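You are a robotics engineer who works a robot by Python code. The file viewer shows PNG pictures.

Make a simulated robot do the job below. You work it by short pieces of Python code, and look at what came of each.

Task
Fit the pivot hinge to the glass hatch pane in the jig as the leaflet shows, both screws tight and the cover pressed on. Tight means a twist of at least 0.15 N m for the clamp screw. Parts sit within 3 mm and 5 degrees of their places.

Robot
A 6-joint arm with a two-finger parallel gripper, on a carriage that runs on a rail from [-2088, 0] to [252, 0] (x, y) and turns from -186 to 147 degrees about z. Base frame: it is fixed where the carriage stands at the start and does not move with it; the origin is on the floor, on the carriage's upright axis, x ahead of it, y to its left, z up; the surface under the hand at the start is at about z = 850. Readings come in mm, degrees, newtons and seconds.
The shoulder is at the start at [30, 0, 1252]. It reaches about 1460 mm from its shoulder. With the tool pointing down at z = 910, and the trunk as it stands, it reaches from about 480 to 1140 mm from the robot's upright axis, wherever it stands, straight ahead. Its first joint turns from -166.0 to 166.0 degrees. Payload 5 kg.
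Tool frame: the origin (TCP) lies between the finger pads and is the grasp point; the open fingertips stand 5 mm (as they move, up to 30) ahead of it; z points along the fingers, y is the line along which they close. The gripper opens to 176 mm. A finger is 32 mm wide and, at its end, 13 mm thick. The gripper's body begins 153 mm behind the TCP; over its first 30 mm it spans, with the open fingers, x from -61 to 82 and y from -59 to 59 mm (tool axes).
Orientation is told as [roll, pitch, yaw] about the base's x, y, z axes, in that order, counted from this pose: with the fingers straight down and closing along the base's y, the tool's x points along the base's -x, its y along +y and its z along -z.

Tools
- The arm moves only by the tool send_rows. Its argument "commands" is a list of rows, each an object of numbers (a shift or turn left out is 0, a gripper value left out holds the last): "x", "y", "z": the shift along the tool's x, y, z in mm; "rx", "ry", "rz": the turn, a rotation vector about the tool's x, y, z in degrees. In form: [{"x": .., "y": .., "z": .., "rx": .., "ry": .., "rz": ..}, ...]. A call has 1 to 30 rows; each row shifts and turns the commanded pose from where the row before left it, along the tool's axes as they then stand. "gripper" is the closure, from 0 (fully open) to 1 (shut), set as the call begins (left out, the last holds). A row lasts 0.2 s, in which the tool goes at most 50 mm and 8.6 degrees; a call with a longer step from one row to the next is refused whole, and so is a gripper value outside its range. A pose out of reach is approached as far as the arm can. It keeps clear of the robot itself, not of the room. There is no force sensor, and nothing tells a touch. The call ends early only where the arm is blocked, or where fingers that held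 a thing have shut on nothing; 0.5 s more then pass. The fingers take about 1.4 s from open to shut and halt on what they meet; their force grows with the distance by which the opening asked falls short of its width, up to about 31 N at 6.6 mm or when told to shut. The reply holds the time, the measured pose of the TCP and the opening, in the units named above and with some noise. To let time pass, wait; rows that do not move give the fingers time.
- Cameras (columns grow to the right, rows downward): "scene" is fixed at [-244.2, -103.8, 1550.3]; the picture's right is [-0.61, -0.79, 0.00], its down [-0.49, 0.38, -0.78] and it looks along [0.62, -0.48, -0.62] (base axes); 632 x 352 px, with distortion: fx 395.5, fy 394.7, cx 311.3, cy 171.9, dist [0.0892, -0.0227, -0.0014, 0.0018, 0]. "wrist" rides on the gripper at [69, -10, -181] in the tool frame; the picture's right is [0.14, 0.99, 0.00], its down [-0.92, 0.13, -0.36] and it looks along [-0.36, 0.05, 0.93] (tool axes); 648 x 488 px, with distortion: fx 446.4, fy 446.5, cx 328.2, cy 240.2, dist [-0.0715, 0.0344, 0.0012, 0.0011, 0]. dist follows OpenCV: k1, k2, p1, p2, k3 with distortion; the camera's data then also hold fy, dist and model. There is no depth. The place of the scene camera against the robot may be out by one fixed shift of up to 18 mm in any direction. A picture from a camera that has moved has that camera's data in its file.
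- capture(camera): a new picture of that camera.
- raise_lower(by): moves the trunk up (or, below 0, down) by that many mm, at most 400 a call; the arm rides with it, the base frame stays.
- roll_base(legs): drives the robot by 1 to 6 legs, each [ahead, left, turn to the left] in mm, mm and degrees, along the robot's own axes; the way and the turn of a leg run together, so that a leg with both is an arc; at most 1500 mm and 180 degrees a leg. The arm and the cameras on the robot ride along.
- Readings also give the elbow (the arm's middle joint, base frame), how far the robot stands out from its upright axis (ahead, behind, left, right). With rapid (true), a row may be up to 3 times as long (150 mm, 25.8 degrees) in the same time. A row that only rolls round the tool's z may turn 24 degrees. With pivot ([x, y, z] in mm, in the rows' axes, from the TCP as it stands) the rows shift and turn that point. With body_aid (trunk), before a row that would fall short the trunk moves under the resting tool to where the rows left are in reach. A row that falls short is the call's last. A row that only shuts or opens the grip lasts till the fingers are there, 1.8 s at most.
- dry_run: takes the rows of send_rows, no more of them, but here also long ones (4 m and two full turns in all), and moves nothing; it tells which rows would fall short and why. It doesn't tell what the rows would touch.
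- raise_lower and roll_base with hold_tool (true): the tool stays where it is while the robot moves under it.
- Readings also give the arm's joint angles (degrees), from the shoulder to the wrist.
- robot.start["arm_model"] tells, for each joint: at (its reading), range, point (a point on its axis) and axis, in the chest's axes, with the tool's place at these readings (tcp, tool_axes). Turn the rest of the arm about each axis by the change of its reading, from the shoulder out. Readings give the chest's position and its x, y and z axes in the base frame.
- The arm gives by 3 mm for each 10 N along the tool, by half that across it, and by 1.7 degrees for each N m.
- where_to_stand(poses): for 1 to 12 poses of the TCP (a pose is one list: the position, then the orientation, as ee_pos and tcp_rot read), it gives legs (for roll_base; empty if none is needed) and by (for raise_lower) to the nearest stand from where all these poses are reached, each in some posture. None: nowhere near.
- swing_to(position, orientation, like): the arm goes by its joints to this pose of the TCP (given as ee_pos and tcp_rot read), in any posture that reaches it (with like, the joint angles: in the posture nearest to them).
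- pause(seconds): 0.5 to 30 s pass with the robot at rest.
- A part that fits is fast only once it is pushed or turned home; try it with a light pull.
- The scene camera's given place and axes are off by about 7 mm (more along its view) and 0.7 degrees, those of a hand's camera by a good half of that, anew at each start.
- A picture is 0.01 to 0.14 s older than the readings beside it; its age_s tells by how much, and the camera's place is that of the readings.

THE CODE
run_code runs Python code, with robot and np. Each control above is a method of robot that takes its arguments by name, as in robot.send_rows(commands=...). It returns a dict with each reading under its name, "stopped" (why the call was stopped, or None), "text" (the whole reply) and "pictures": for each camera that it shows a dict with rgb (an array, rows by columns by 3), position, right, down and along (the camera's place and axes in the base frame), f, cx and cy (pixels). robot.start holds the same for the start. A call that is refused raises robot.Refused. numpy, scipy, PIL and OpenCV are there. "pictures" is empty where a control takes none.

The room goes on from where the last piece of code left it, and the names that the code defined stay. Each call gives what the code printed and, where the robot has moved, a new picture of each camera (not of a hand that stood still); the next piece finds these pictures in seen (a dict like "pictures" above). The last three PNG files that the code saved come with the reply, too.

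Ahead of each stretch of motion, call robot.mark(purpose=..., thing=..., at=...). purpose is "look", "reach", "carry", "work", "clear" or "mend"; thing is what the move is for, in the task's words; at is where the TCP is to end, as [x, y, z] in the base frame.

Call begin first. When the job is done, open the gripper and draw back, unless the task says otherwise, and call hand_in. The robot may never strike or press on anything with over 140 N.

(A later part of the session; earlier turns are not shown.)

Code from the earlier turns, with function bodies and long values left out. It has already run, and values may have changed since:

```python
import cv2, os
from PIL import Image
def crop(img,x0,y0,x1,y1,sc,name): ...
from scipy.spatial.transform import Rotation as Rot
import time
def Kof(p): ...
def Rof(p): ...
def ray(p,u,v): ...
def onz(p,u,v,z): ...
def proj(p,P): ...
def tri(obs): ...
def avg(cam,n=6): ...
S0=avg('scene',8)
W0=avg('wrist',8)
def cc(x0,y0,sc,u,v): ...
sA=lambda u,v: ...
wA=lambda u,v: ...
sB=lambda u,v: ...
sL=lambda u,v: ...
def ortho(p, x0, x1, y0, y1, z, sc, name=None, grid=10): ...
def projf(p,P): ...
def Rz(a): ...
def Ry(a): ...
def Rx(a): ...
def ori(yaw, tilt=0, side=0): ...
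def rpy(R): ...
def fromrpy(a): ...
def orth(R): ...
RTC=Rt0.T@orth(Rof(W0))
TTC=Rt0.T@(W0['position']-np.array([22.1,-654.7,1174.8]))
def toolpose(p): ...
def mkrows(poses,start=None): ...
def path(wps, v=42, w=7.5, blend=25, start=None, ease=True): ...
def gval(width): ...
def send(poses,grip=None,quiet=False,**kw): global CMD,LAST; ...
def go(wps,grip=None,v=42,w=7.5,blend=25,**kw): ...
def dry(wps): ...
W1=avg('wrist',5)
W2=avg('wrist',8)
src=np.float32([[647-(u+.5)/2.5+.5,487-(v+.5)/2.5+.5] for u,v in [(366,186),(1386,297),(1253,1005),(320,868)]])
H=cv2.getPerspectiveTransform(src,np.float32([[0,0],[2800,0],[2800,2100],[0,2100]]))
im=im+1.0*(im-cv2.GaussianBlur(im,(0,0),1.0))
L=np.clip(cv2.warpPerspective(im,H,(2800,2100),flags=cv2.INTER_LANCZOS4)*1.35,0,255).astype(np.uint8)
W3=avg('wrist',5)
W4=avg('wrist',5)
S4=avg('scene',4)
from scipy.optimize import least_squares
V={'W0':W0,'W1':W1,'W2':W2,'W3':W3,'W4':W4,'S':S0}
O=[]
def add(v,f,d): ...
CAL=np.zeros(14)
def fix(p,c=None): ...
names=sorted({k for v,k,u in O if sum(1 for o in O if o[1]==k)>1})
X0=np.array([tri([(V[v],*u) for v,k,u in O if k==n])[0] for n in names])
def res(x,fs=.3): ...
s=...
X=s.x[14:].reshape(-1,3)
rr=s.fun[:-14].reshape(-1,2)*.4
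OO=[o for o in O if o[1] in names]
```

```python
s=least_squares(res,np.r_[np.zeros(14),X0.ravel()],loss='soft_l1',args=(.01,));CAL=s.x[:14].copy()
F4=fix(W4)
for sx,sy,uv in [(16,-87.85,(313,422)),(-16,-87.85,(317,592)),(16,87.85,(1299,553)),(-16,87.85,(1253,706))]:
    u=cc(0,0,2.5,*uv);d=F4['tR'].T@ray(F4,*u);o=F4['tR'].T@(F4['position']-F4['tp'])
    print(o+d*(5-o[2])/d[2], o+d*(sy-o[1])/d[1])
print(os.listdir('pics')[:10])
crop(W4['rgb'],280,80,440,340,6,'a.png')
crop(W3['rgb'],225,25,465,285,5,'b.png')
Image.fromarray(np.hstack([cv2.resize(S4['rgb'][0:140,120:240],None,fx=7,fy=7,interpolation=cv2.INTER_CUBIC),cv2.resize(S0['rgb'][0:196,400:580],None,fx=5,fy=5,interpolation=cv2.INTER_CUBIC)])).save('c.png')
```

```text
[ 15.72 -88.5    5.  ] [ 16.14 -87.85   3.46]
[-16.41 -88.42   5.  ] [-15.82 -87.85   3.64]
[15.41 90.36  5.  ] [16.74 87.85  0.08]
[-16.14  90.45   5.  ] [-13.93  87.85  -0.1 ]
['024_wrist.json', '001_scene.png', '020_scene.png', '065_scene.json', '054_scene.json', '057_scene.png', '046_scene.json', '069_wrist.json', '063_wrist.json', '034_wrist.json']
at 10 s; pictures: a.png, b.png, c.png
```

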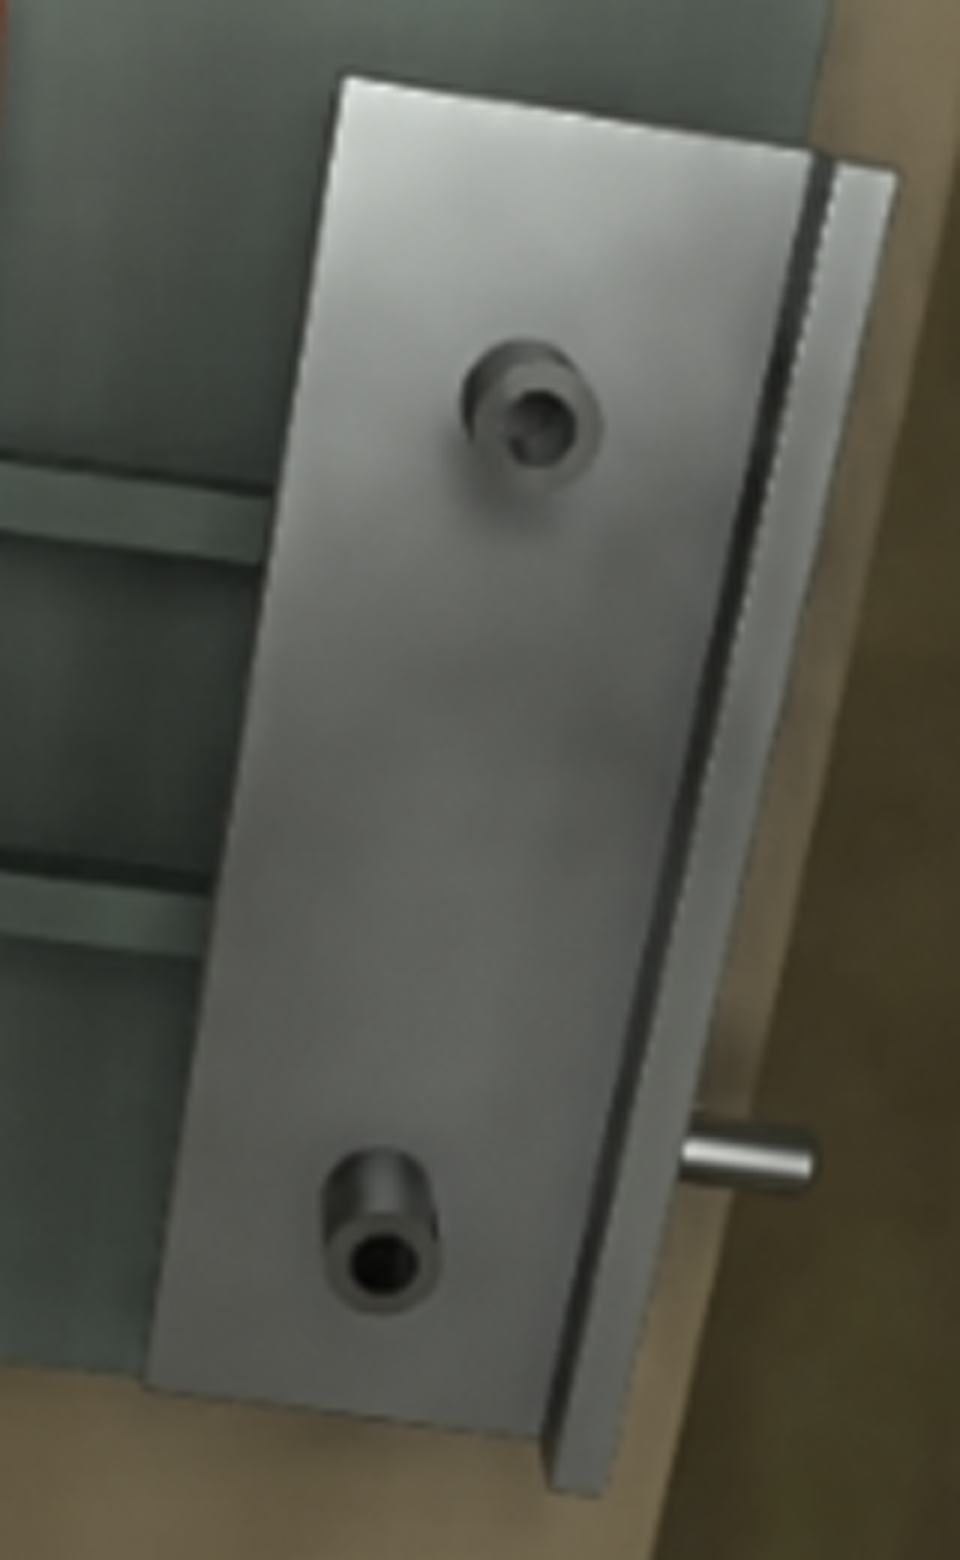

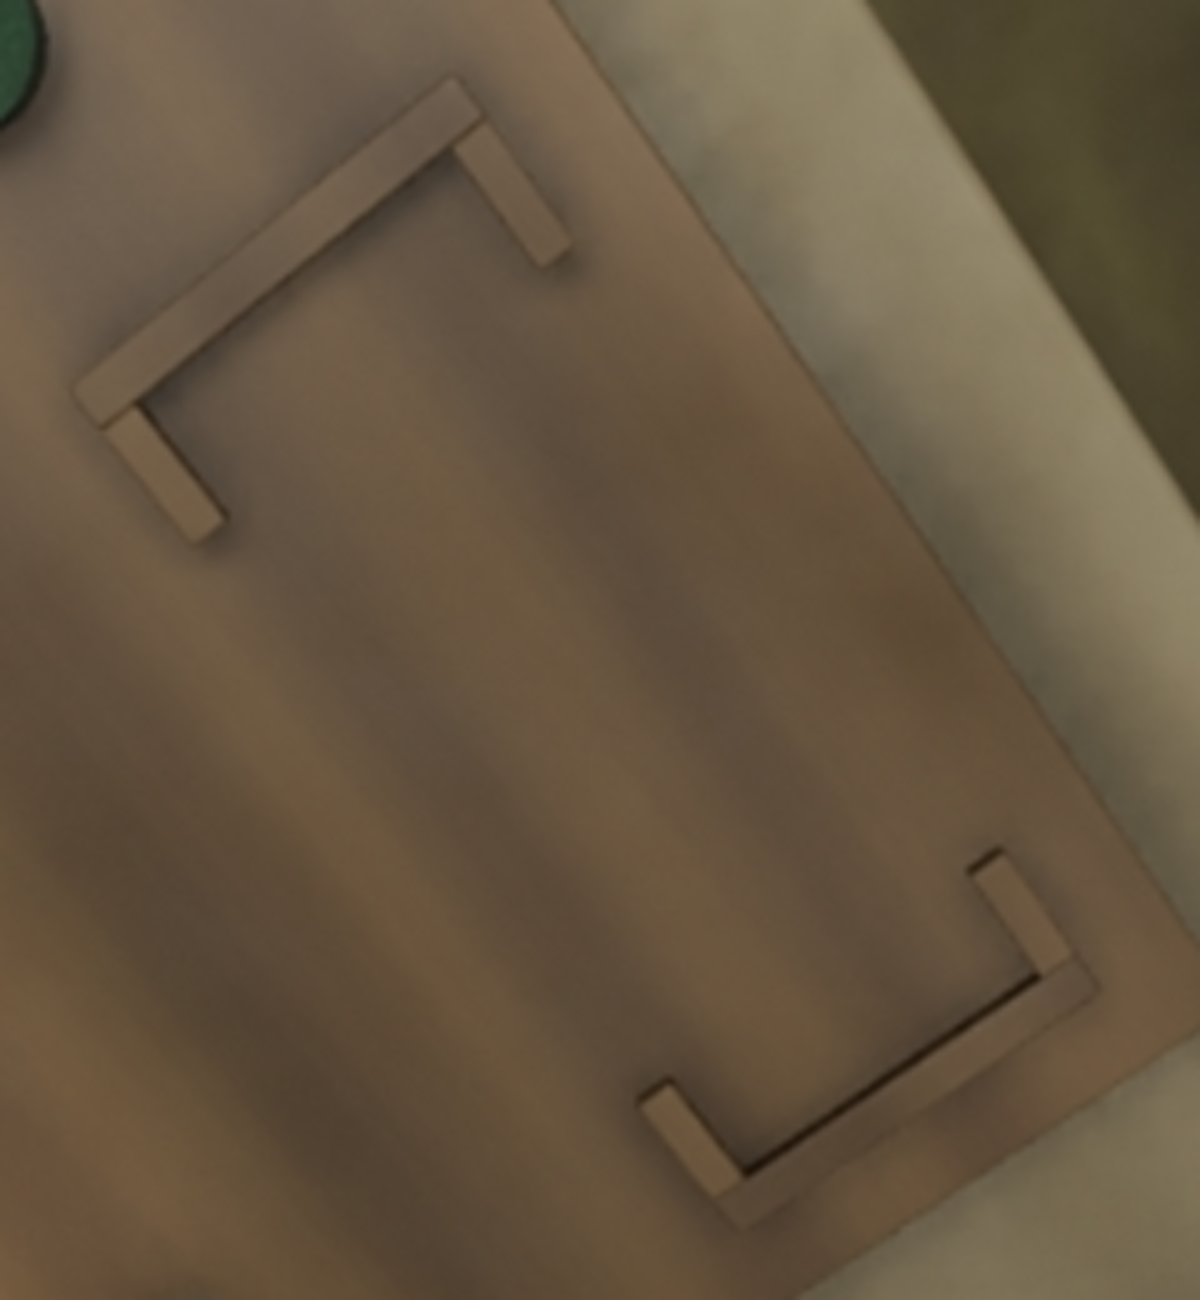

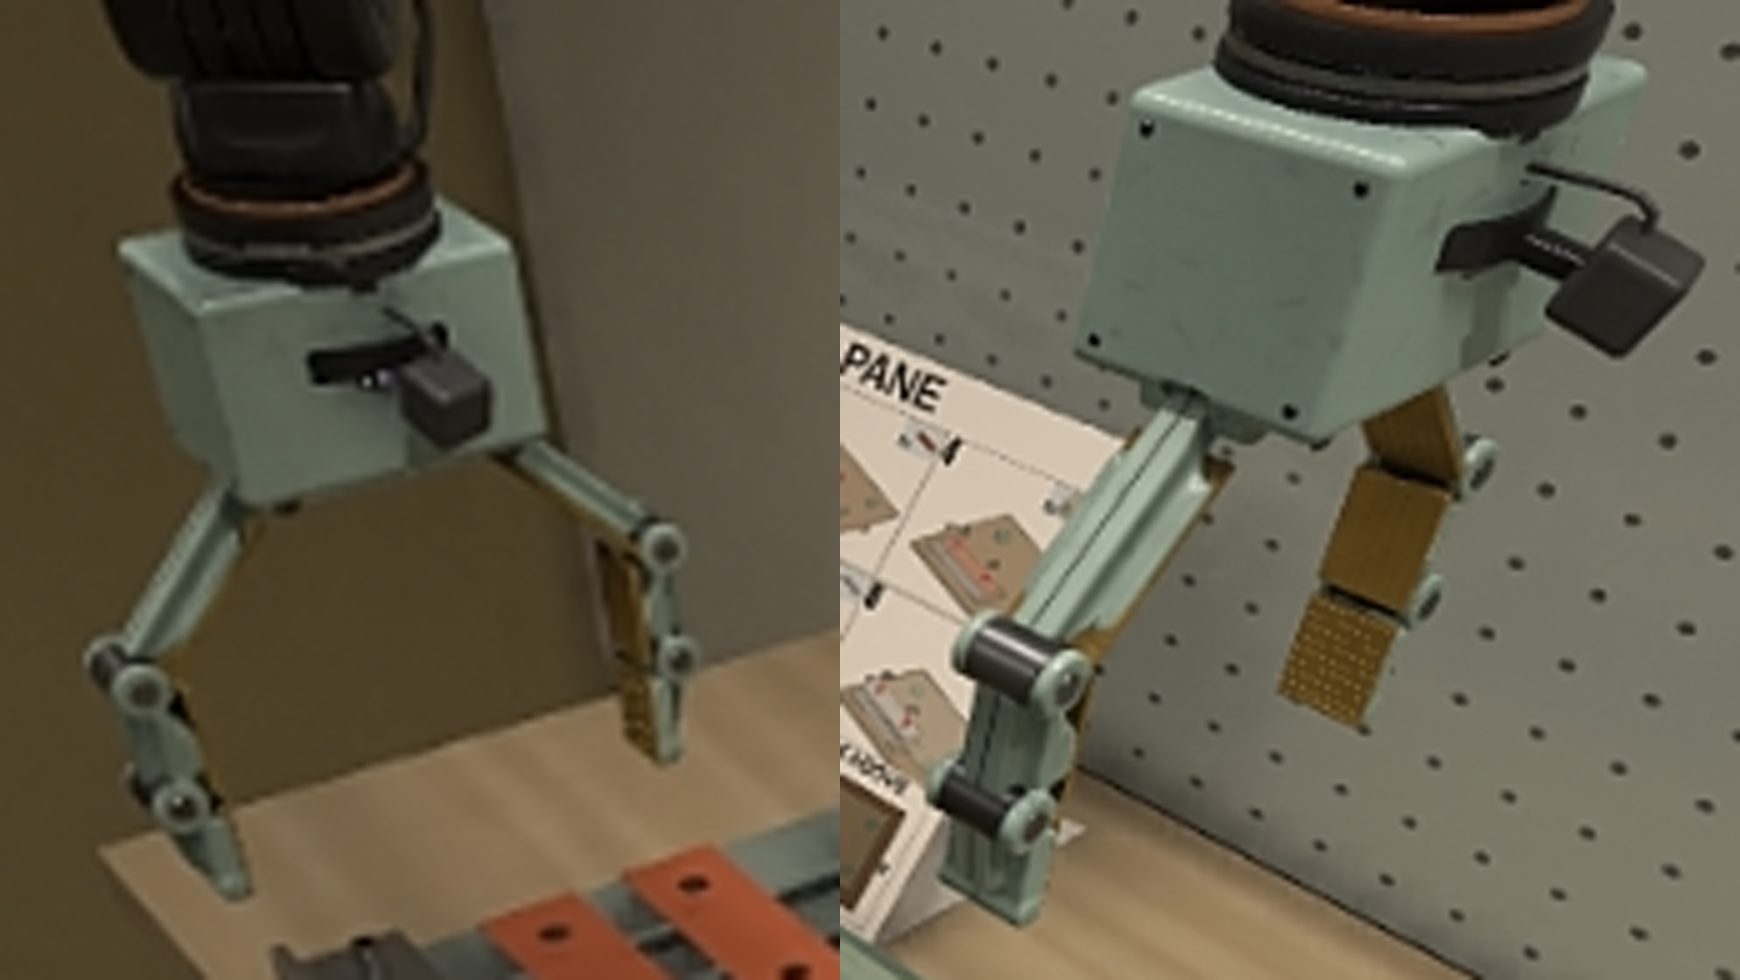

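```python
from scipy.ndimage import map_coordinates, gaussian_filter1d
def tipz(w): 
    d=(w-52)/2; return 30-(90-np.sqrt(90**2-d*d))
def fmask(p,w):
    q=fix(p);m=np.zeros(p['rgb'].shape[:2],np.uint8)
    if p['f']<420: return m
    tz=tipz(w)
    for s in(-1,1):
        for (z0,z1,t0,t1,hw,y0,y1) in[(tz+1,tz-35,15,25,18,w/2,w/2),(tz-28,tz-100,30,32,22,w/2,w/2),(tz-90,-140,32,32,20,w/2,30)]:
            P=[[x,s*(yy+y),z] for z,t,yy in((z0,t0,y0),(z1,t1,y1)) for x in(-hw,hw) for y in(-1,t)]
            c=(q['tp']+np.array(P)@q['tR'].T-q['position'])@Rof(q);uv=c[:,:2]/c[:,2:]*p['f']*.99+[p['cx'],p['cy']]
            cv2.fillConvexPoly(m,cv2.convexHull(uv.astype(np.int32)),1)
    cv2.fillPoly(m,[np.array([[0,408],[648,470],[648,488],[0,488]])],1)
    return cv2.dilate(m,np.ones((7,7),np.uint8))
for p in(W0,W1,W2,W3,W4,S0): p['mask']=fmask(p,175.7)
def rect(L,W,z=0,th=0,cx=0,cy=0,sides='xXyY',n=24,m=3):
    P=[];N=[]
    for s in sides:
        g=1 if s.isupper() else -1
        for t in np.linspace(-1,1,n if (s in'yY') else max(8,n//2)):
            if s in'xX': P.append([cx+g*L/2,cy+t*(W/2-m),z]);N.append([g,0,0])
            else: P.append([cx+t*(L/2-m),cy+g*W/2,z]);N.append([0,g,0])
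    return np.c_[np.array(P),np.array(N),np.full(len(P),th)]
def circ(d,z=0,th=0,cx=0,cy=0,hole=False,n=24):
    a=np.arange(n)*2*np.pi/n;N=np.c_[np.cos(a),np.sin(a),0*a]
    return np.c_[N*d/2+[cx,cy,z],-N if hole else N,np.full(n,th)]
def place(F,x,y,z,a=0,R=None):
    F=np.vstack(F) if isinstance(F,list) else F.copy();R=Rz(a) if R is None else R
    T=np.cross([0,0,1.],F[:,3:6])
    return np.c_[F[:,:3]@R.T+[x,y,z],F[:,3:6]@R.T,F[:,6],T@R.T]
def findedges(q,F,rad=3,ming=3,sep=3.):
    P=F[:,:3];uv=projf(q,P);t=projf(q,P+.1*F[:,7:10])-uv;t/=np.linalg.norm(t,axis=1)[:,None];n=np.c_[-t[:,1],t[:,0]]
    side=((q['position']-P)*F[:,3:6]).sum(1)>0
    sp=np.abs(((projf(q,P-np.outer(F[:,6],[0,0,1]))-uv)*n).sum(1))
    ok=~(side&(sp>.35)&(sp<sep));H,Wd=q['rgb'].shape[:2]
    c=(P-q['position'])@Rof(q)
    ok&=(uv[:,0]>5)&(uv[:,0]<Wd-6)&(uv[:,1]>5)&(uv[:,1]<H-6)&(c[:,2]>0)
    if 'mask' in q: ok&=q['mask'][np.clip(uv[:,1],0,H-1).astype(int),np.clip(uv[:,0],0,Wd-1).astype(int)]==0
    ss=np.arange(-rad-1.5,rad+1.51,.1);im=q.get('rgbf',q['rgb'].astype(float))
    pr=0
    for dt in(-1,0,1):
        G=uv[:,None]+ss[None,:,None]*n[:,None]+dt*t[:,None]
        pr=pr+cv2.remap(im.astype(np.float32),G[...,0].astype(np.float32),G[...,1].astype(np.float32),cv2.INTER_LANCZOS4)/3
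    g=np.linalg.norm(gaussian_filter1d(pr,4,axis=1,order=1)*10,axis=2)
    out=np.zeros(len(P));inn=np.abs(ss)<=rad
    for i in np.where(ok)[0]:
        gi=g[i];pk=np.where((gi[1:-1]>gi[:-2])&(gi[1:-1]>=gi[2:])&inn[1:-1]&(gi[1:-1]>ming))[0]+1
        if len(pk)==0: ok[i]=False;continue
        j=pk[np.argmax(gi[pk]*np.exp(-.5*(ss[pk]/rad)**2))];out[i]=ss[j]+.1*.5*(gi[j-1]-gi[j+1])/(gi[j-1]-2*gi[j]+gi[j+1]-1e-12)
    return ok,uv+out[:,None]*n,n
OBJ={}
def obj(name,fn,views,sig=None,**par): OBJ[name]=dict(fn=fn,views=views,par=par,sig=sig or {},p0=dict(par))
DV={}
def vfix(v,c=None,d=None):
    q=fix(V[v],c);d=DV.get(v) if d is None else d
    if d is not None:
        R=Rot.from_rotvec(d[3:],degrees=True).as_matrix()@Rof(q);q['right'],q['down'],q['along']=R.T;q['position']=q['position']+d[:3]
    return q
def efit(objs,cal=False,rads=(3,1.5,1.2),verbose=True,dv=None,extra=None,fixed=()):
    global CAL
    keys=[(o,k) for o in objs for k in OBJ[o]['par'] if OBJ[o]['sig'].get(k,1)!=0 and o not in fixed]
    vs=sorted({v for o in objs for v in OBJ[o]['views']});dvs=[v for v in vs if v[0]!='S'] if dv else []
    ci=list(range(12)) if cal is True else (list(cal) if cal else [])
    for rad in rads:
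        E={(o,v):findedges(vfix(v),OBJ[o]['fn'](**OBJ[o]['par']),rad) for o in objs for v in OBJ[o]['views']}
        def unpack(x):
            c=CAL.copy();c[ci]=x[:len(ci)];ps={o:dict(OBJ[o]['par']) for o in objs}
            for (o,k),a in zip(keys,x[len(ci):]): ps[o][k]=a
            return c,ps,dict(zip(dvs,x[len(ci)+len(keys):].reshape(-1,6)))
        def f(x,split=False):
            c,ps,d=unpack(x);Q={v:vfix(v,c,d.get(v)) for v in vs};FF={o:OBJ[o]['fn'](**ps[o]) for o in objs};r={}
            for (o,v),(ok,uv,n) in E.items(): r[o,v]=((projf(Q[v],FF[o][ok,:3])-uv[ok])*n[ok]).sum(1) if ok.any() else np.zeros(0)
            if split: return r
            e=np.concatenate(list(r.values()))/.25;e=np.sign(e)*np.sqrt(np.log1p(e*e))*.6
            pri=[(ps[o][k]-OBJ[o]['p0'][k])/OBJ[o]['sig'].get(k,30) for o,k in keys]
            return np.concatenate([e,pri,(c/np.array([3,3,4,.4,.4,.4,15,15,15,.7,.7,.7,.3,.3]))[ci]]+[d[v]/np.repeat(dv,3) for v in dvs]+([extra(c,ps)] if extra else []))
        x0=np.r_[CAL[ci],[OBJ[o]['par'][k] for o,k in keys],np.ravel([DV.get(v,np.zeros(6)) for v in dvs])]
        s=least_squares(lambda d:f(x0+d),np.zeros(len(x0))+1e-3,method='lm',max_nfev=30*len(x0));x=x0+s.x
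        CAL,ps,d=unpack(x);DV.update(d)
        for o in objs: OBJ[o]['par']=ps[o]
    if verbose:
        sd=np.sqrt(np.diag(np.linalg.pinv(s.jac.T@s.jac)));r=f(x,True)
        if ci: print('CAL',CAL,'\n sd',sd[:len(ci)],'cost',round(s.cost,1))
        for v in dvs: print(v,DV[v].round(3).tolist())
        for o in objs: print(o,{k:round(float(a),2) for k,a in ps[o].items()},{v:(len(r[o,v]),round(float(np.median(np.abs(r[o,v]))),2)) for v in OBJ[o]['views'] if len(r[o,v])})
def show(v,objs,name,sc=3,box=None):
    q=vfix(v);Fs=[OBJ[o]['fn'](**OBJ[o]['par']) if isinstance(o,str) else o for o in objs];uv=np.vstack([projf(q,F[:,:3]) for F in Fs]);H,Wd=q['rgb'].shape[:2]
    x0,y0,x1,y1=box or (int(max(0,uv[:,0].min()-15)),int(max(0,uv[:,1].min()-15)),int(min(Wd,uv[:,0].max()+15)),int(min(H,uv[:,1].max()+15)))
    im=cv2.resize(q['rgb'][y0:y1,x0:x1],None,fx=sc,fy=sc,interpolation=cv2.INTER_CUBIC)
    for F,col in zip(Fs,[(0,255,255),(255,0,255),(255,255,0),(0,255,0)]*9):
        for u in projf(q,F[:,:3]):
            if np.abs(u).max()<2000: cv2.circle(im,(int(((u[0]-x0+.5)*sc-.5)*16),int(((u[1]-y0+.5)*sc-.5)*16)),20,col,-1,cv2.LINE_AA,4)
    if name: Image.fromarray(im).save(name)
    return im
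box=lambda th:(lambda x,y,z,a,L,W:place([rect(L,W,0,th,n=40)],x,y,z,a))
def gask(x,y,z,a,L,W,d,pitch,th=2): return place([rect(L,W,0,th),circ(d,0,th,-pitch/2,0,True),circ(d,0,th,pitch/2,0,True)],x,y,z,a)
def jig(x,y,z,a,L,W,nx,ny,nL,nW,nh,t,px1,px2,py1,py2,ph,pd):
    F=[rect(L,W,0,12,n=60),rect(nL+2*t,nW+2*t,nh,nh,nx,ny,'xX',30)]
    for s in(-1,1):
        F.append(rect(t,nW,nh,nh,nx+s*(nL+t)/2,ny,'x' if s>0 else 'X',30))
        for s2 in(-1,1): F.append(rect(22,t,nh,nh,nx+s*(nL/2-11),ny+s2*(nW+t)/2,'yY',7))
    F+=[circ(pd,ph,9,px1,py1),circ(pd,ph,9,px1,py2),circ(pd,ph,9,px2,py2)]
    return place(F,x,y,z,a)
def body(x,y,z,a,L,y0,y1,y2,sh,bh,bd,hd,pitch):
    F=[rect(L,y1-y0,0,8,0,(y0+y1)/2,'xXy'),rect(L,y1-y0,0,0,0,(y0+y1)/2,'Y'),rect(L,y2-y1,sh,sh,0,(y1+y2)/2,'yY')]
    for s in(-1,1): F+=[circ(hd,bh,0,s*pitch/2,0,True),circ(bd,bh,bh,s*pitch/2,0)]
    return place(F,x,y,z,a)
def pane(x,y,z,a,L,W,hx,hy,d,pitch): return place([rect(L,W,0,8,n=40),circ(d,0,8,hx,hy,True),circ(d,0,8,hx-pitch,hy,True)],x,y,z,a)
obj('jig',jig,['W0','W1','W3','S'],x=503,y=-526.5,z=862,a=0,L=308,W=247,nx=41.7,ny=68.3,nL=162,nW=62,nh=4,t=6,px1=-95.6,px2=99.9,py1=49.4,py2=-65.9,ph=9.3,pd=28)
obj('ga',gask,['W3','W4','S'],x=810.6,y=-499.2,z=869.5,a=.3,L=161,W=49,d=15,pitch=100)
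obj('gb',gask,['W3','W4','S'],x=812,y=-571.8,z=869.5,a=0,L=161,W=49,d=15,pitch=100)
obj('body',body,['W3','W4'],x=816.4,y=-412.7,z=875.5,a=-.9,L=162,y0=-25,y1=25.5,y2=32,sh=13,bh=17.5,bd=13.5,hd=7.5,pitch=100)
obj('tray1',box(3),['W0','W1','S'],x=173,y=-471.5,z=853.5,a=0,L=259.5,W=129.5)
obj('pane',pane,['W0','W1','W2','S'],x=172.7,y=-701.6,z=894,a=0,L=250,W=189,hx=93.5,hy=69.5,d=22,pitch=100)
obj('blk',box(16),['W0','W1','S'],x=237.6,y=-501.7,z=872,a=0,L=90,W=30)
t=time.time()
efit(list(OBJ),cal=True,rads=(2.5,1.2));print(time.time()-t)
show('W3',['jig','ga','gb','body'],'a.png',2.5);show('W4',['ga','gb','body'],'b.png',4);show('W1',['jig','pane','tray1','blk'],'c.png',2.5)
```

```text
CAL [ -2.38   2.48  -5.78  -0.48   0.18  -0.03 -14.56   7.5   23.36  -0.79  -0.43   0.02   0.     0.  ] 
 sd [0.21 0.26 0.26 0.03 0.02 0.01 0.55 1.15 1.63 0.08 0.05 0.04] cost 131.4
jig {'x': 502.88, 'y': -527.65, 'z': 861.38, 'a': -0.01, 'L': 310.2, 'W': 250.65, 'nx': 41.03, 'ny': 69.15, 'nL': 159.2, 'nW': 61.35, 'nh': 5.13, 't': 6.99, 'px1': -95.16, 'px2': 99.85, 'py1': 50.08, 'py2': -64.9, 'ph': 10.81, 'pd': 27.79} {'W0': (110, 0.12), 'W1': (160, 0.08), 'W3': (269, 0.09), 'S': (198, 0.07)}
ga {'x': 811.56, 'y': -499.26, 'z': 868.45, 'a': 0.38, 'L': 162.1, 'W': 49.76, 'd': 15.21, 'pitch': 100.13} {'W3': (84, 0.1), 'W4': (102, 0.1), 'S': (91, 0.14)}
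gb {'x': 813.03, 'y': -572.44, 'z': 868.4, 'a': -0.07, 'L': 162.04, 'W': 50.05, 'd': 15.13, 'pitch': 100.26} {'W3': (25, 0.05), 'W4': (56, 0.08), 'S': (92, 0.12)}
body {'x': 818.91, 'y': -412.09, 'z': 870.6, 'a': -0.62, 'L': 163.18, 'y0': -25.88, 'y1': 26.53, 'y2': 33.14, 'sh': 13.36, 'bh': 17.1, 'bd': 14.11, 'hd': 8.11, 'pitch': 101.74} {'W3': (28, 0.13), 'W4': (190, 0.08)}
tray1 {'x': 171.8, 'y': -472.62, 'z': 857.14, 'a': 0.01, 'L': 258.88, 'W': 128.07} {'W0': (43, 0.09), 'W1': (43, 0.06), 'S': (60, 0.05)}
pane {'x': 172.75, 'y': -702.26, 'z': 895.97, 'a': 0.03, 'L': 249.66, 'W': 190.15, 'hx': 92.78, 'hy': 70.2, 'd': 20.83, 'pitch': 99.62} {'W0': (125, 0.09), 'W1': (89, 0.08), 'W2': (34, 0.07), 'S': (85, 0.08)}
blk {'x': 237.5, 'y': -502.56, 'z': 873.67, 'a': 0.05, 'L': 89.76, 'W': 29.74} {'W0': (120, 0.06), 'W1': (62, 0.08), 'S': (120, 0.03)}
21.14014720916748
at 10 s; pictures: a.png, b.png, c.png
```

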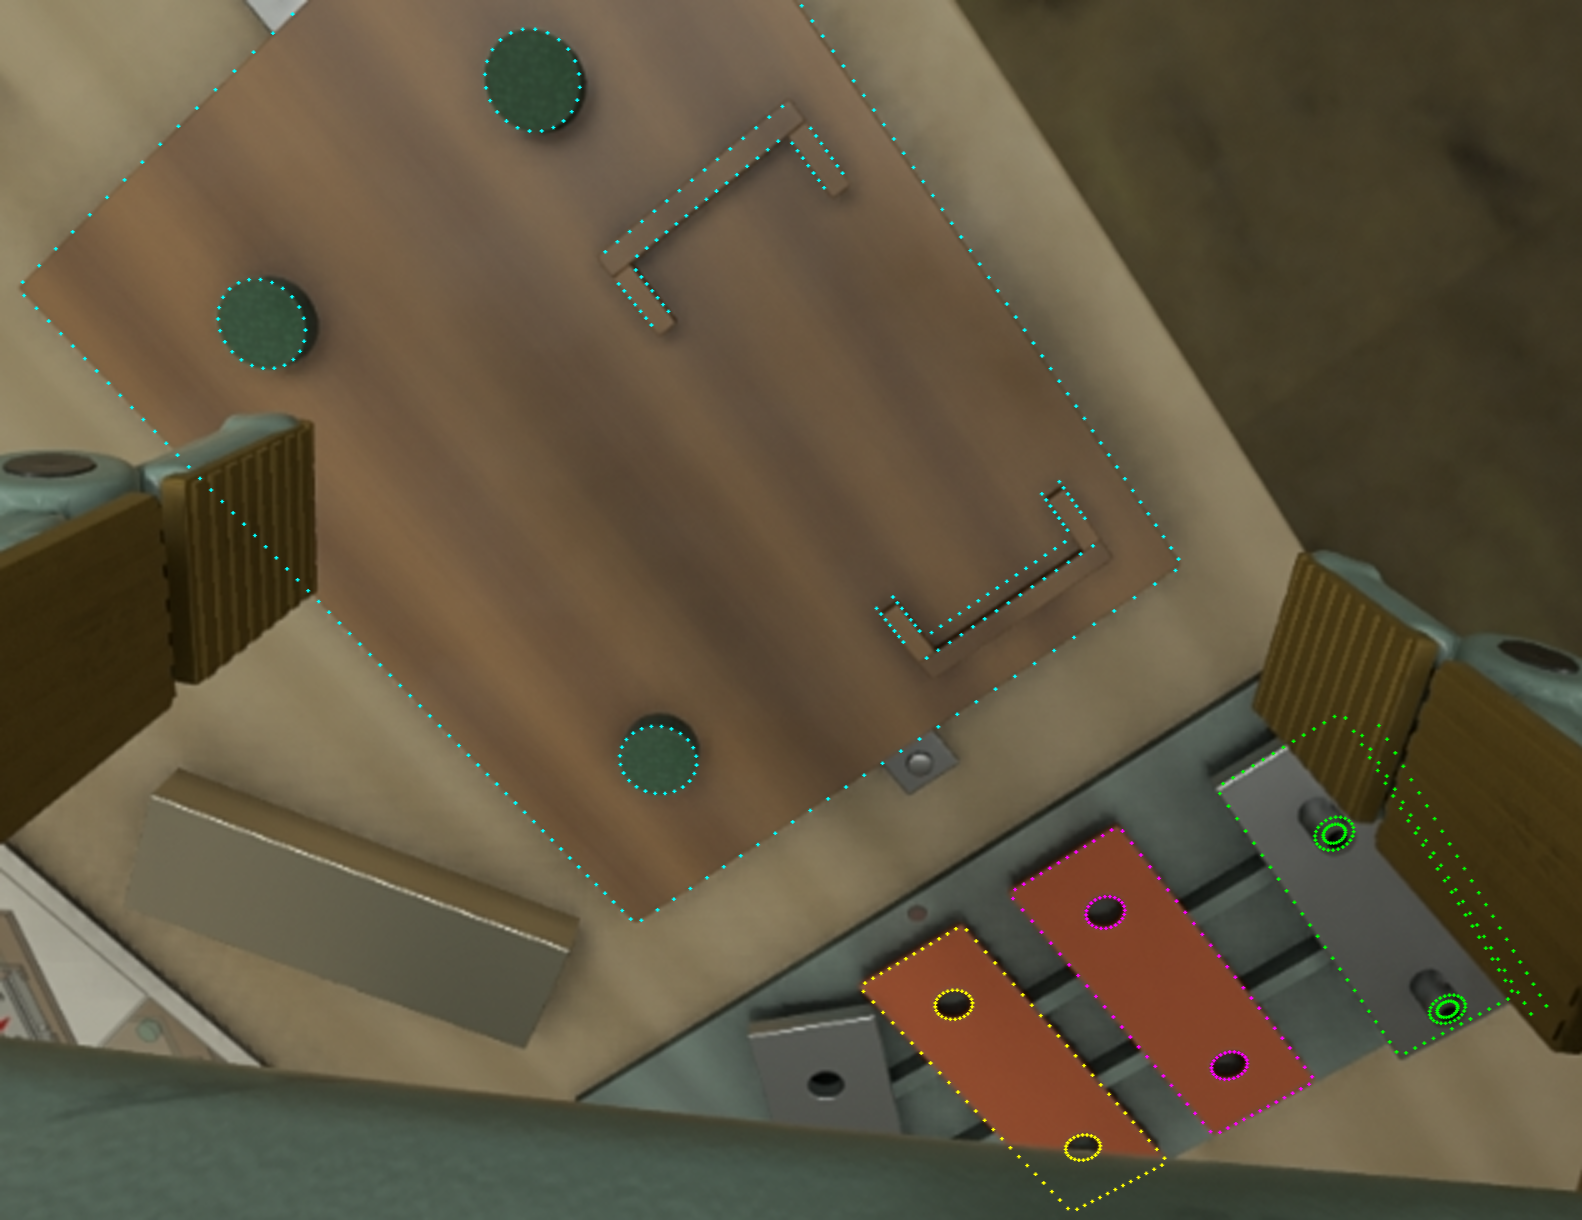

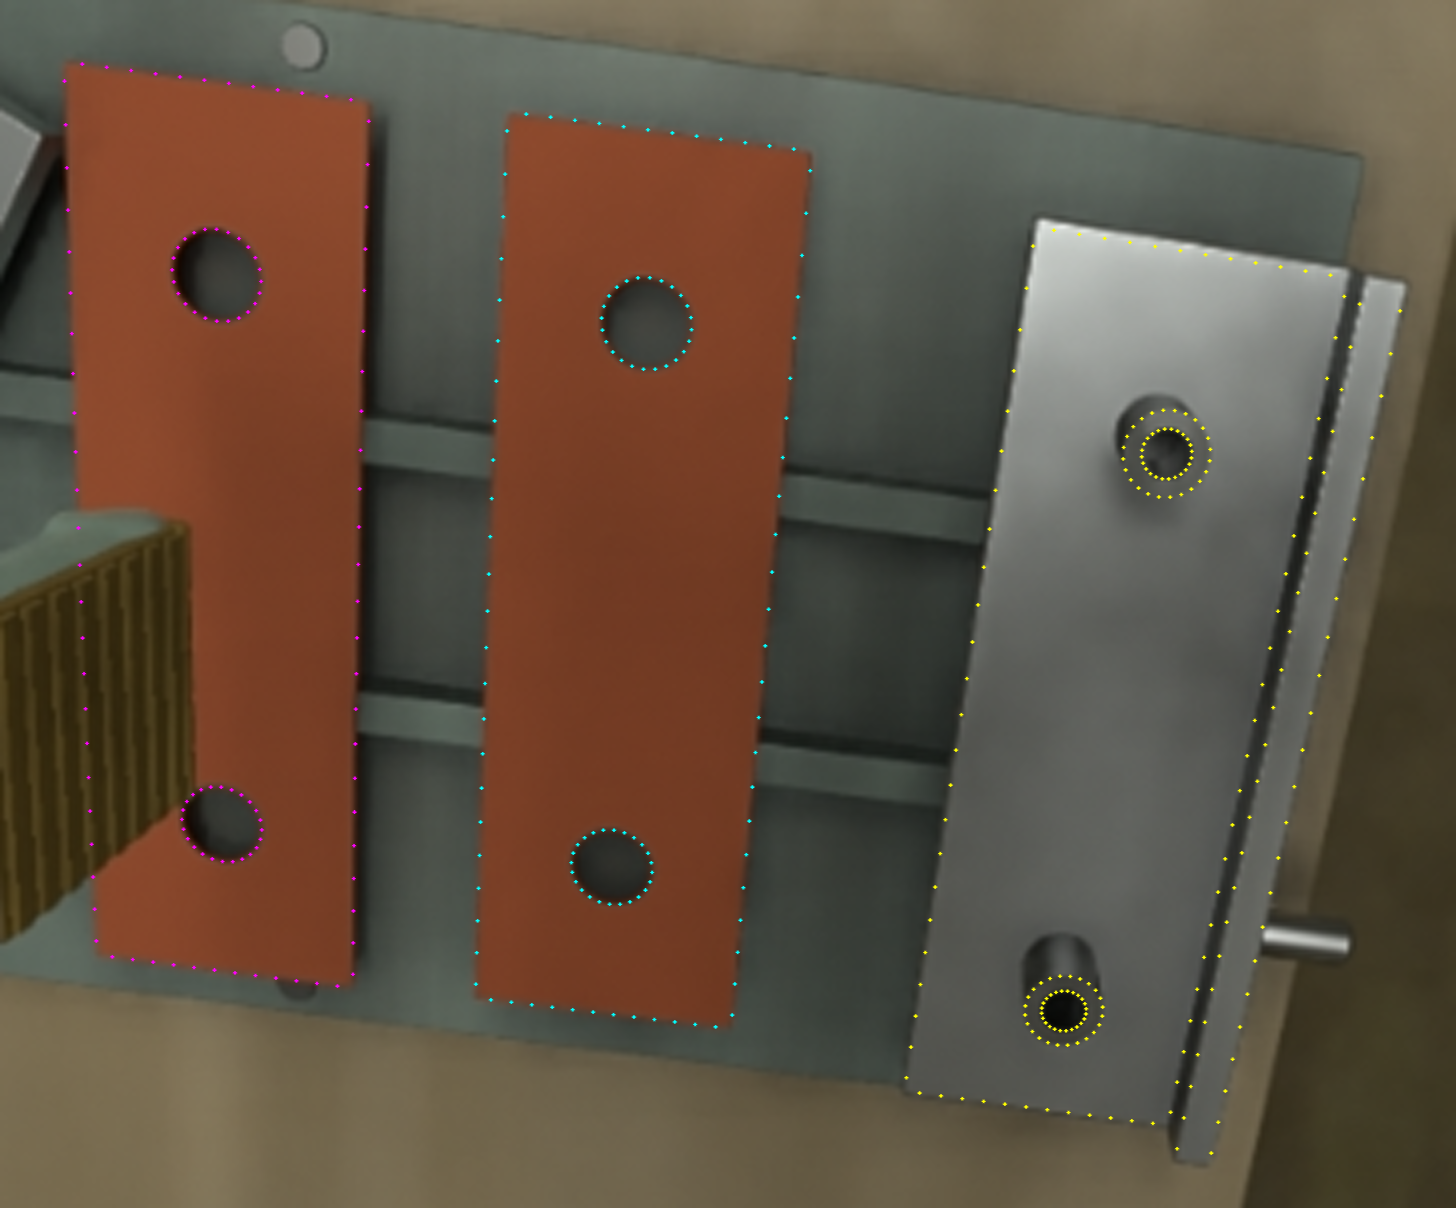

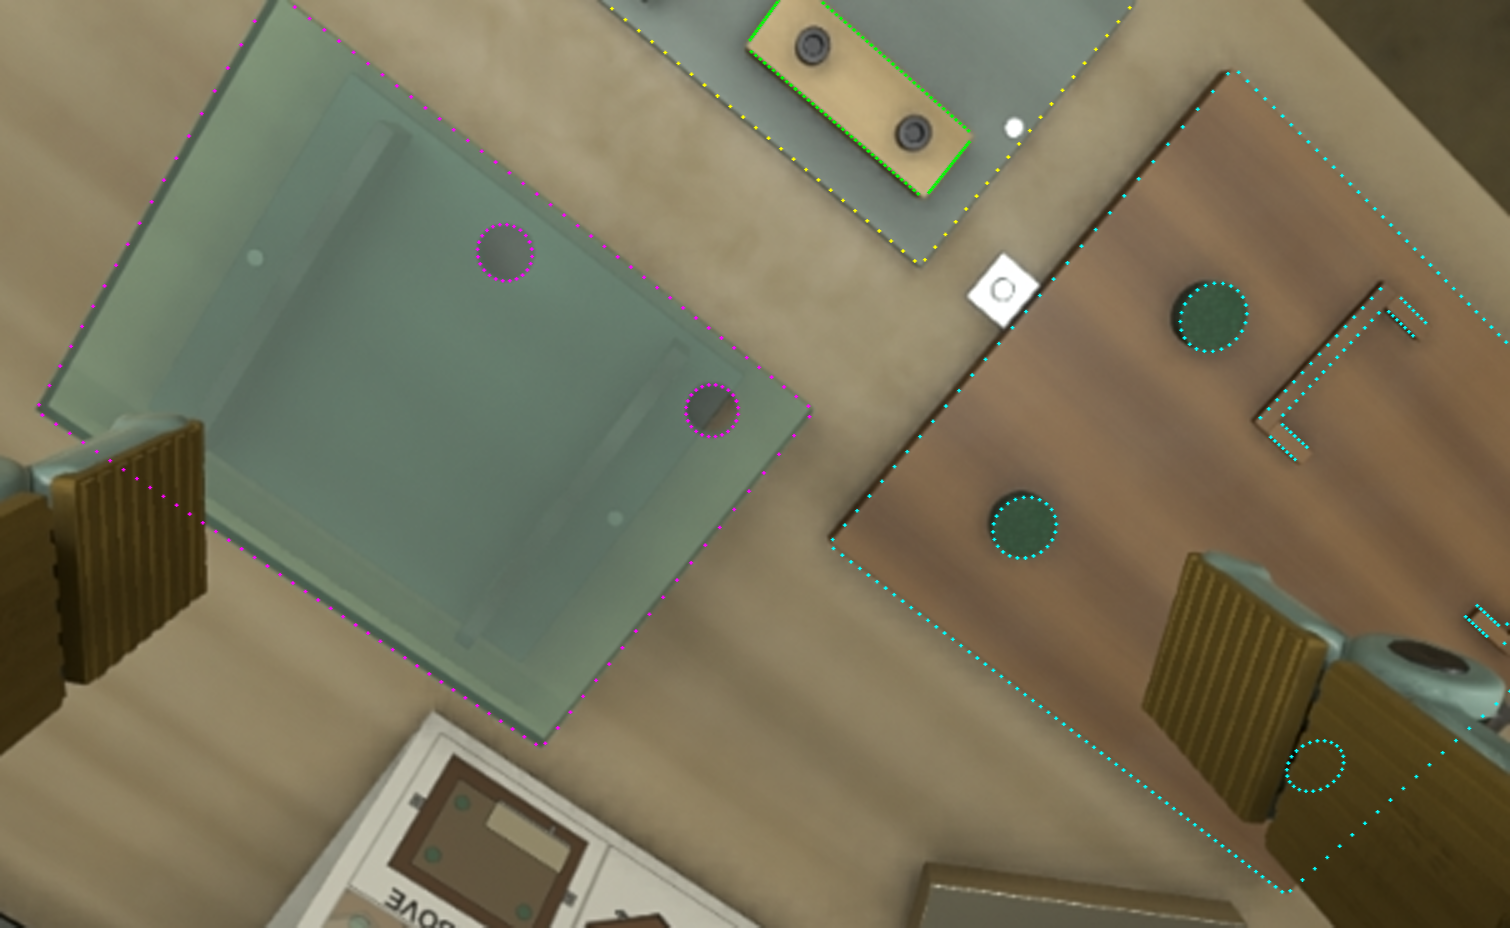

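```python
q=vfix('W3')
for uv in [(72,390),(452,76),(483,119),(453,145),(136,402),(103,428),(197,543),(225,521),(543,268),(572,244),(971,876),(1002,855),(1041,981),(1071,958),(1099,990),(745,1178),(715,1197),(742,1231),(641,1106),(671,1086)]:
    print(uv,onz(q,*cc(225,25,5,*uv),866))
obj('jig',jig,['W0','W1','W3','S'],sig=dict(L=.2,W=.2),x=503,y=-527.5,z=862,a=0,L=310,W=250,nx=43.5,ny=69,nL=164,nW=61,nh=4,t=7,px1=-95,px2=100,py1=50,py2=-65,ph=10,pd=28)
obj('body',body,['W3','W4'],sig=dict(pitch=.05),x=816.9,y=-412.7,z=875,a=-.7,L=162,y0=-25.5,y1=26,y2=33,sh=13,bh=17.5,bd=14,hd=8,pitch=100)
obj('tray1',box(3),['W0','W1','S'],sig=dict(z=.5),x=173,y=-472,z=853,a=0,L=260,W=130)
obj('pane',pane,['W0','W1','W2','S'],sig=dict(L=.2,W=.2,pitch=.1),x=172.7,y=-702.3,z=894,a=0,L=250,W=190,hx=93,hy=70,d=22,pitch=100)
efit(list(OBJ),cal=True,rads=(1.5,1.2,1))
efit(list(OBJ),cal=True,rads=(1,),dv=(.15,.03))
show('W3',['jig','ga','gb','body'],'a.png',2.5);show('W4',['body'],'b.png',5);show('W0',['jig','pane','tray1','blk'],'c.png',3.5,(170,135,540,470))
```

```text
(72, 390) [ 457.42 -496.04  866.  ]
(452, 76) [ 457.18 -421.36  866.  ]
(483, 119) [ 464.76 -421.32  866.  ]
(453, 145) [ 464.96 -427.13  866.  ]
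(136, 402) [ 464.89 -489.29  866.  ]
(103, 428) [ 464.76 -495.95  866.  ]
(197, 543) [ 487.43 -495.63  866.  ]
(225, 521) [ 487.47 -489.9   866.  ]
(543, 268) [ 487.29 -426.93  866.  ]
(572, 244) [ 487.15 -421.31  866.  ]
(971, 876) [ 608.03 -427.43  866.  ]
(1002, 855) [ 608.09 -421.27  866.  ]
(1041, 981) [ 630.98 -427.94  866.  ]
(1071, 958) [ 630.57 -421.61  866.  ]
(1099, 990) [ 638.41 -420.81  866.  ]
(745, 1178) [ 630.53 -489.45  866.  ]
(715, 1197) [ 630.34 -495.79  866.  ]
(742, 1231) [ 638.69 -495.78  866.  ]
(641, 1106) [ 608.32 -496.05  866.  ]
(671, 1086) [ 608.43 -489.7   866.  ]
CAL [ -2.32   2.52  -5.48  -0.48   0.18  -0.02 -14.44   9.79  24.92  -0.78  -0.38  -0.08   0.     0.  ] 
 sd [0.19 0.24 0.25 0.03 0.02 0.01 0.56 1.12 1.62 0.08 0.05 0.04] cost 146.3
jig {'x': 502.79, 'y': -527.57, 'z': 861.22, 'a': -0.01, 'L': 310.11, 'W': 250.47, 'nx': 42.04, 'ny': 69.14, 'nL': 161.11, 'nW': 61.45, 'nh': 4.8, 't': 6.97, 'px1': -95.12, 'px2': 99.9, 'py1': 50.07, 'py2': -64.94, 'ph': 10.63, 'pd': 27.79} {'W0': (110, 0.14), 'W1': (160, 0.08), 'W3': (265, 0.1), 'S': (197, 0.07)}
ga {'x': 811.46, 'y': -499.24, 'z': 868.23, 'a': 0.37, 'L': 162.07, 'W': 49.75, 'd': 15.21, 'pitch': 100.11} {'W3': (84, 0.11), 'W4': (102, 0.1), 'S': (91, 0.13)}
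gb {'x': 812.92, 'y': -572.42, 'z': 868.2, 'a': -0.09, 'L': 161.99, 'W': 50.02, 'd': 15.15, 'pitch': 100.23} {'W3': (25, 0.08), 'W4': (56, 0.08), 'S': (92, 0.13)}
body {'x': 817.21, 'y': -412.66, 'z': 874.12, 'a': -0.64, 'L': 161.98, 'y0': -25.34, 'y1': 26.35, 'y2': 32.88, 'sh': 13.2, 'bh': 18.18, 'bd': 13.87, 'hd': 7.97, 'pitch': 100.0} {'W3': (28, 0.17), 'W4': (189, 0.09)}
tray1 {'x': 173.22, 'y': -471.9, 'z': 854.17, 'a': 0.04, 'L': 260.05, 'W': 129.22} {'W0': (42, 0.1), 'W1': (43, 0.08), 'S': (60, 0.37)}
pane {'x': 172.67, 'y': -702.31, 'z': 895.54, 'a': 0.02, 'L': 249.82, 'W': 190.15, 'hx': 92.97, 'hy': 70.18, 'd': 20.89, 'pitch': 99.97} {'W0': (124, 0.09), 'W1': (86, 0.11), 'W2': (34, 0.11), 'S': (84, 0.07)}
blk {'x': 237.66, 'y': -502.38, 'z': 872.76, 'a': 0.01, 'L': 89.79, 'W': 29.77} {'W0': (120, 0.06), 'W1': (62, 0.09), 'S': (120, 0.07)}
CAL [ -2.37   2.3   -3.84  -0.47   0.24   0.   -14.18   8.9   23.25  -0.75  -0.36  -0.08   0.     0.  ] 
 sd [0.37 0.44 0.55 0.04 0.04 0.03 0.66 1.26 1.69 0.08 0.05 0.05] cost 136.5
W0 [0.009, 0.045, 0.01, 0.04, -0.019, 0.012]
W1 [0.038, -0.068, 0.04, -0.029, 0.006, 0.013]
W2 [-0.019, 0.086, -0.054, 0.033, -0.005, -0.017]
W3 [0.031, -0.081, -0.066, -0.014, 0.01, -0.007]
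W4 [-0.057, 0.017, 0.021, 0.004, 0.014, -0.0]
jig {'x': 502.24, 'y': -527.69, 'z': 859.57, 'a': -0.02, 'L': 310.0, 'W': 250.4, 'nx': 42.1, 'ny': 69.11, 'nL': 161.08, 'nW': 61.49, 'nh': 4.67, 't': 6.97, 'px1': -95.06, 'px2': 99.85, 'py1': 50.04, 'py2': -64.92, 'ph': 10.66, 'pd': 27.78} {'W0': (110, 0.11), 'W1': (160, 0.08), 'W3': (265, 0.1), 'S': (196, 0.07)}
ga {'x': 811.16, 'y': -499.58, 'z': 866.07, 'a': 0.36, 'L': 162.24, 'W': 49.79, 'd': 15.23, 'pitch': 100.18} {'W3': (84, 0.11), 'W4': (102, 0.09), 'S': (91, 0.14)}
gb {'x': 812.61, 'y': -572.86, 'z': 865.99, 'a': -0.09, 'L': 162.19, 'W': 50.07, 'd': 15.13, 'pitch': 100.36} {'W3': (25, 0.09), 'W4': (56, 0.08), 'S': (92, 0.12)}
body {'x': 816.89, 'y': -412.92, 'z': 872.11, 'a': -0.67, 'L': 162.1, 'y0': -25.37, 'y1': 26.39, 'y2': 32.92, 'sh': 13.22, 'bh': 18.35, 'bd': 13.87, 'hd': 7.97, 'pitch': 100.0} {'W3': (28, 0.12), 'W4': (189, 0.08)}
tray1 {'x': 172.84, 'y': -472.18, 'z': 853.51, 'a': 0.02, 'L': 259.22, 'W': 128.9} {'W0': (42, 0.1), 'W1': (43, 0.08), 'S': (60, 0.21)}
pane {'x': 172.2, 'y': -702.28, 'z': 893.89, 'a': 0.01, 'L': 249.89, 'W': 190.14, 'hx': 93.01, 'hy': 70.13, 'd': 20.83, 'pitch': 99.97} {'W0': (124, 0.08), 'W1': (86, 0.06), 'W2': (34, 0.08), 'S': (84, 0.08)}
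blk {'x': 237.18, 'y': -502.49, 'z': 871.43, 'a': -0.02, 'L': 89.71, 'W': 29.73} {'W0': (120, 0.06), 'W1': (62, 0.09), 'S': (120, 0.07)}
at 10 s; pictures: a.png, b.png, c.png
```

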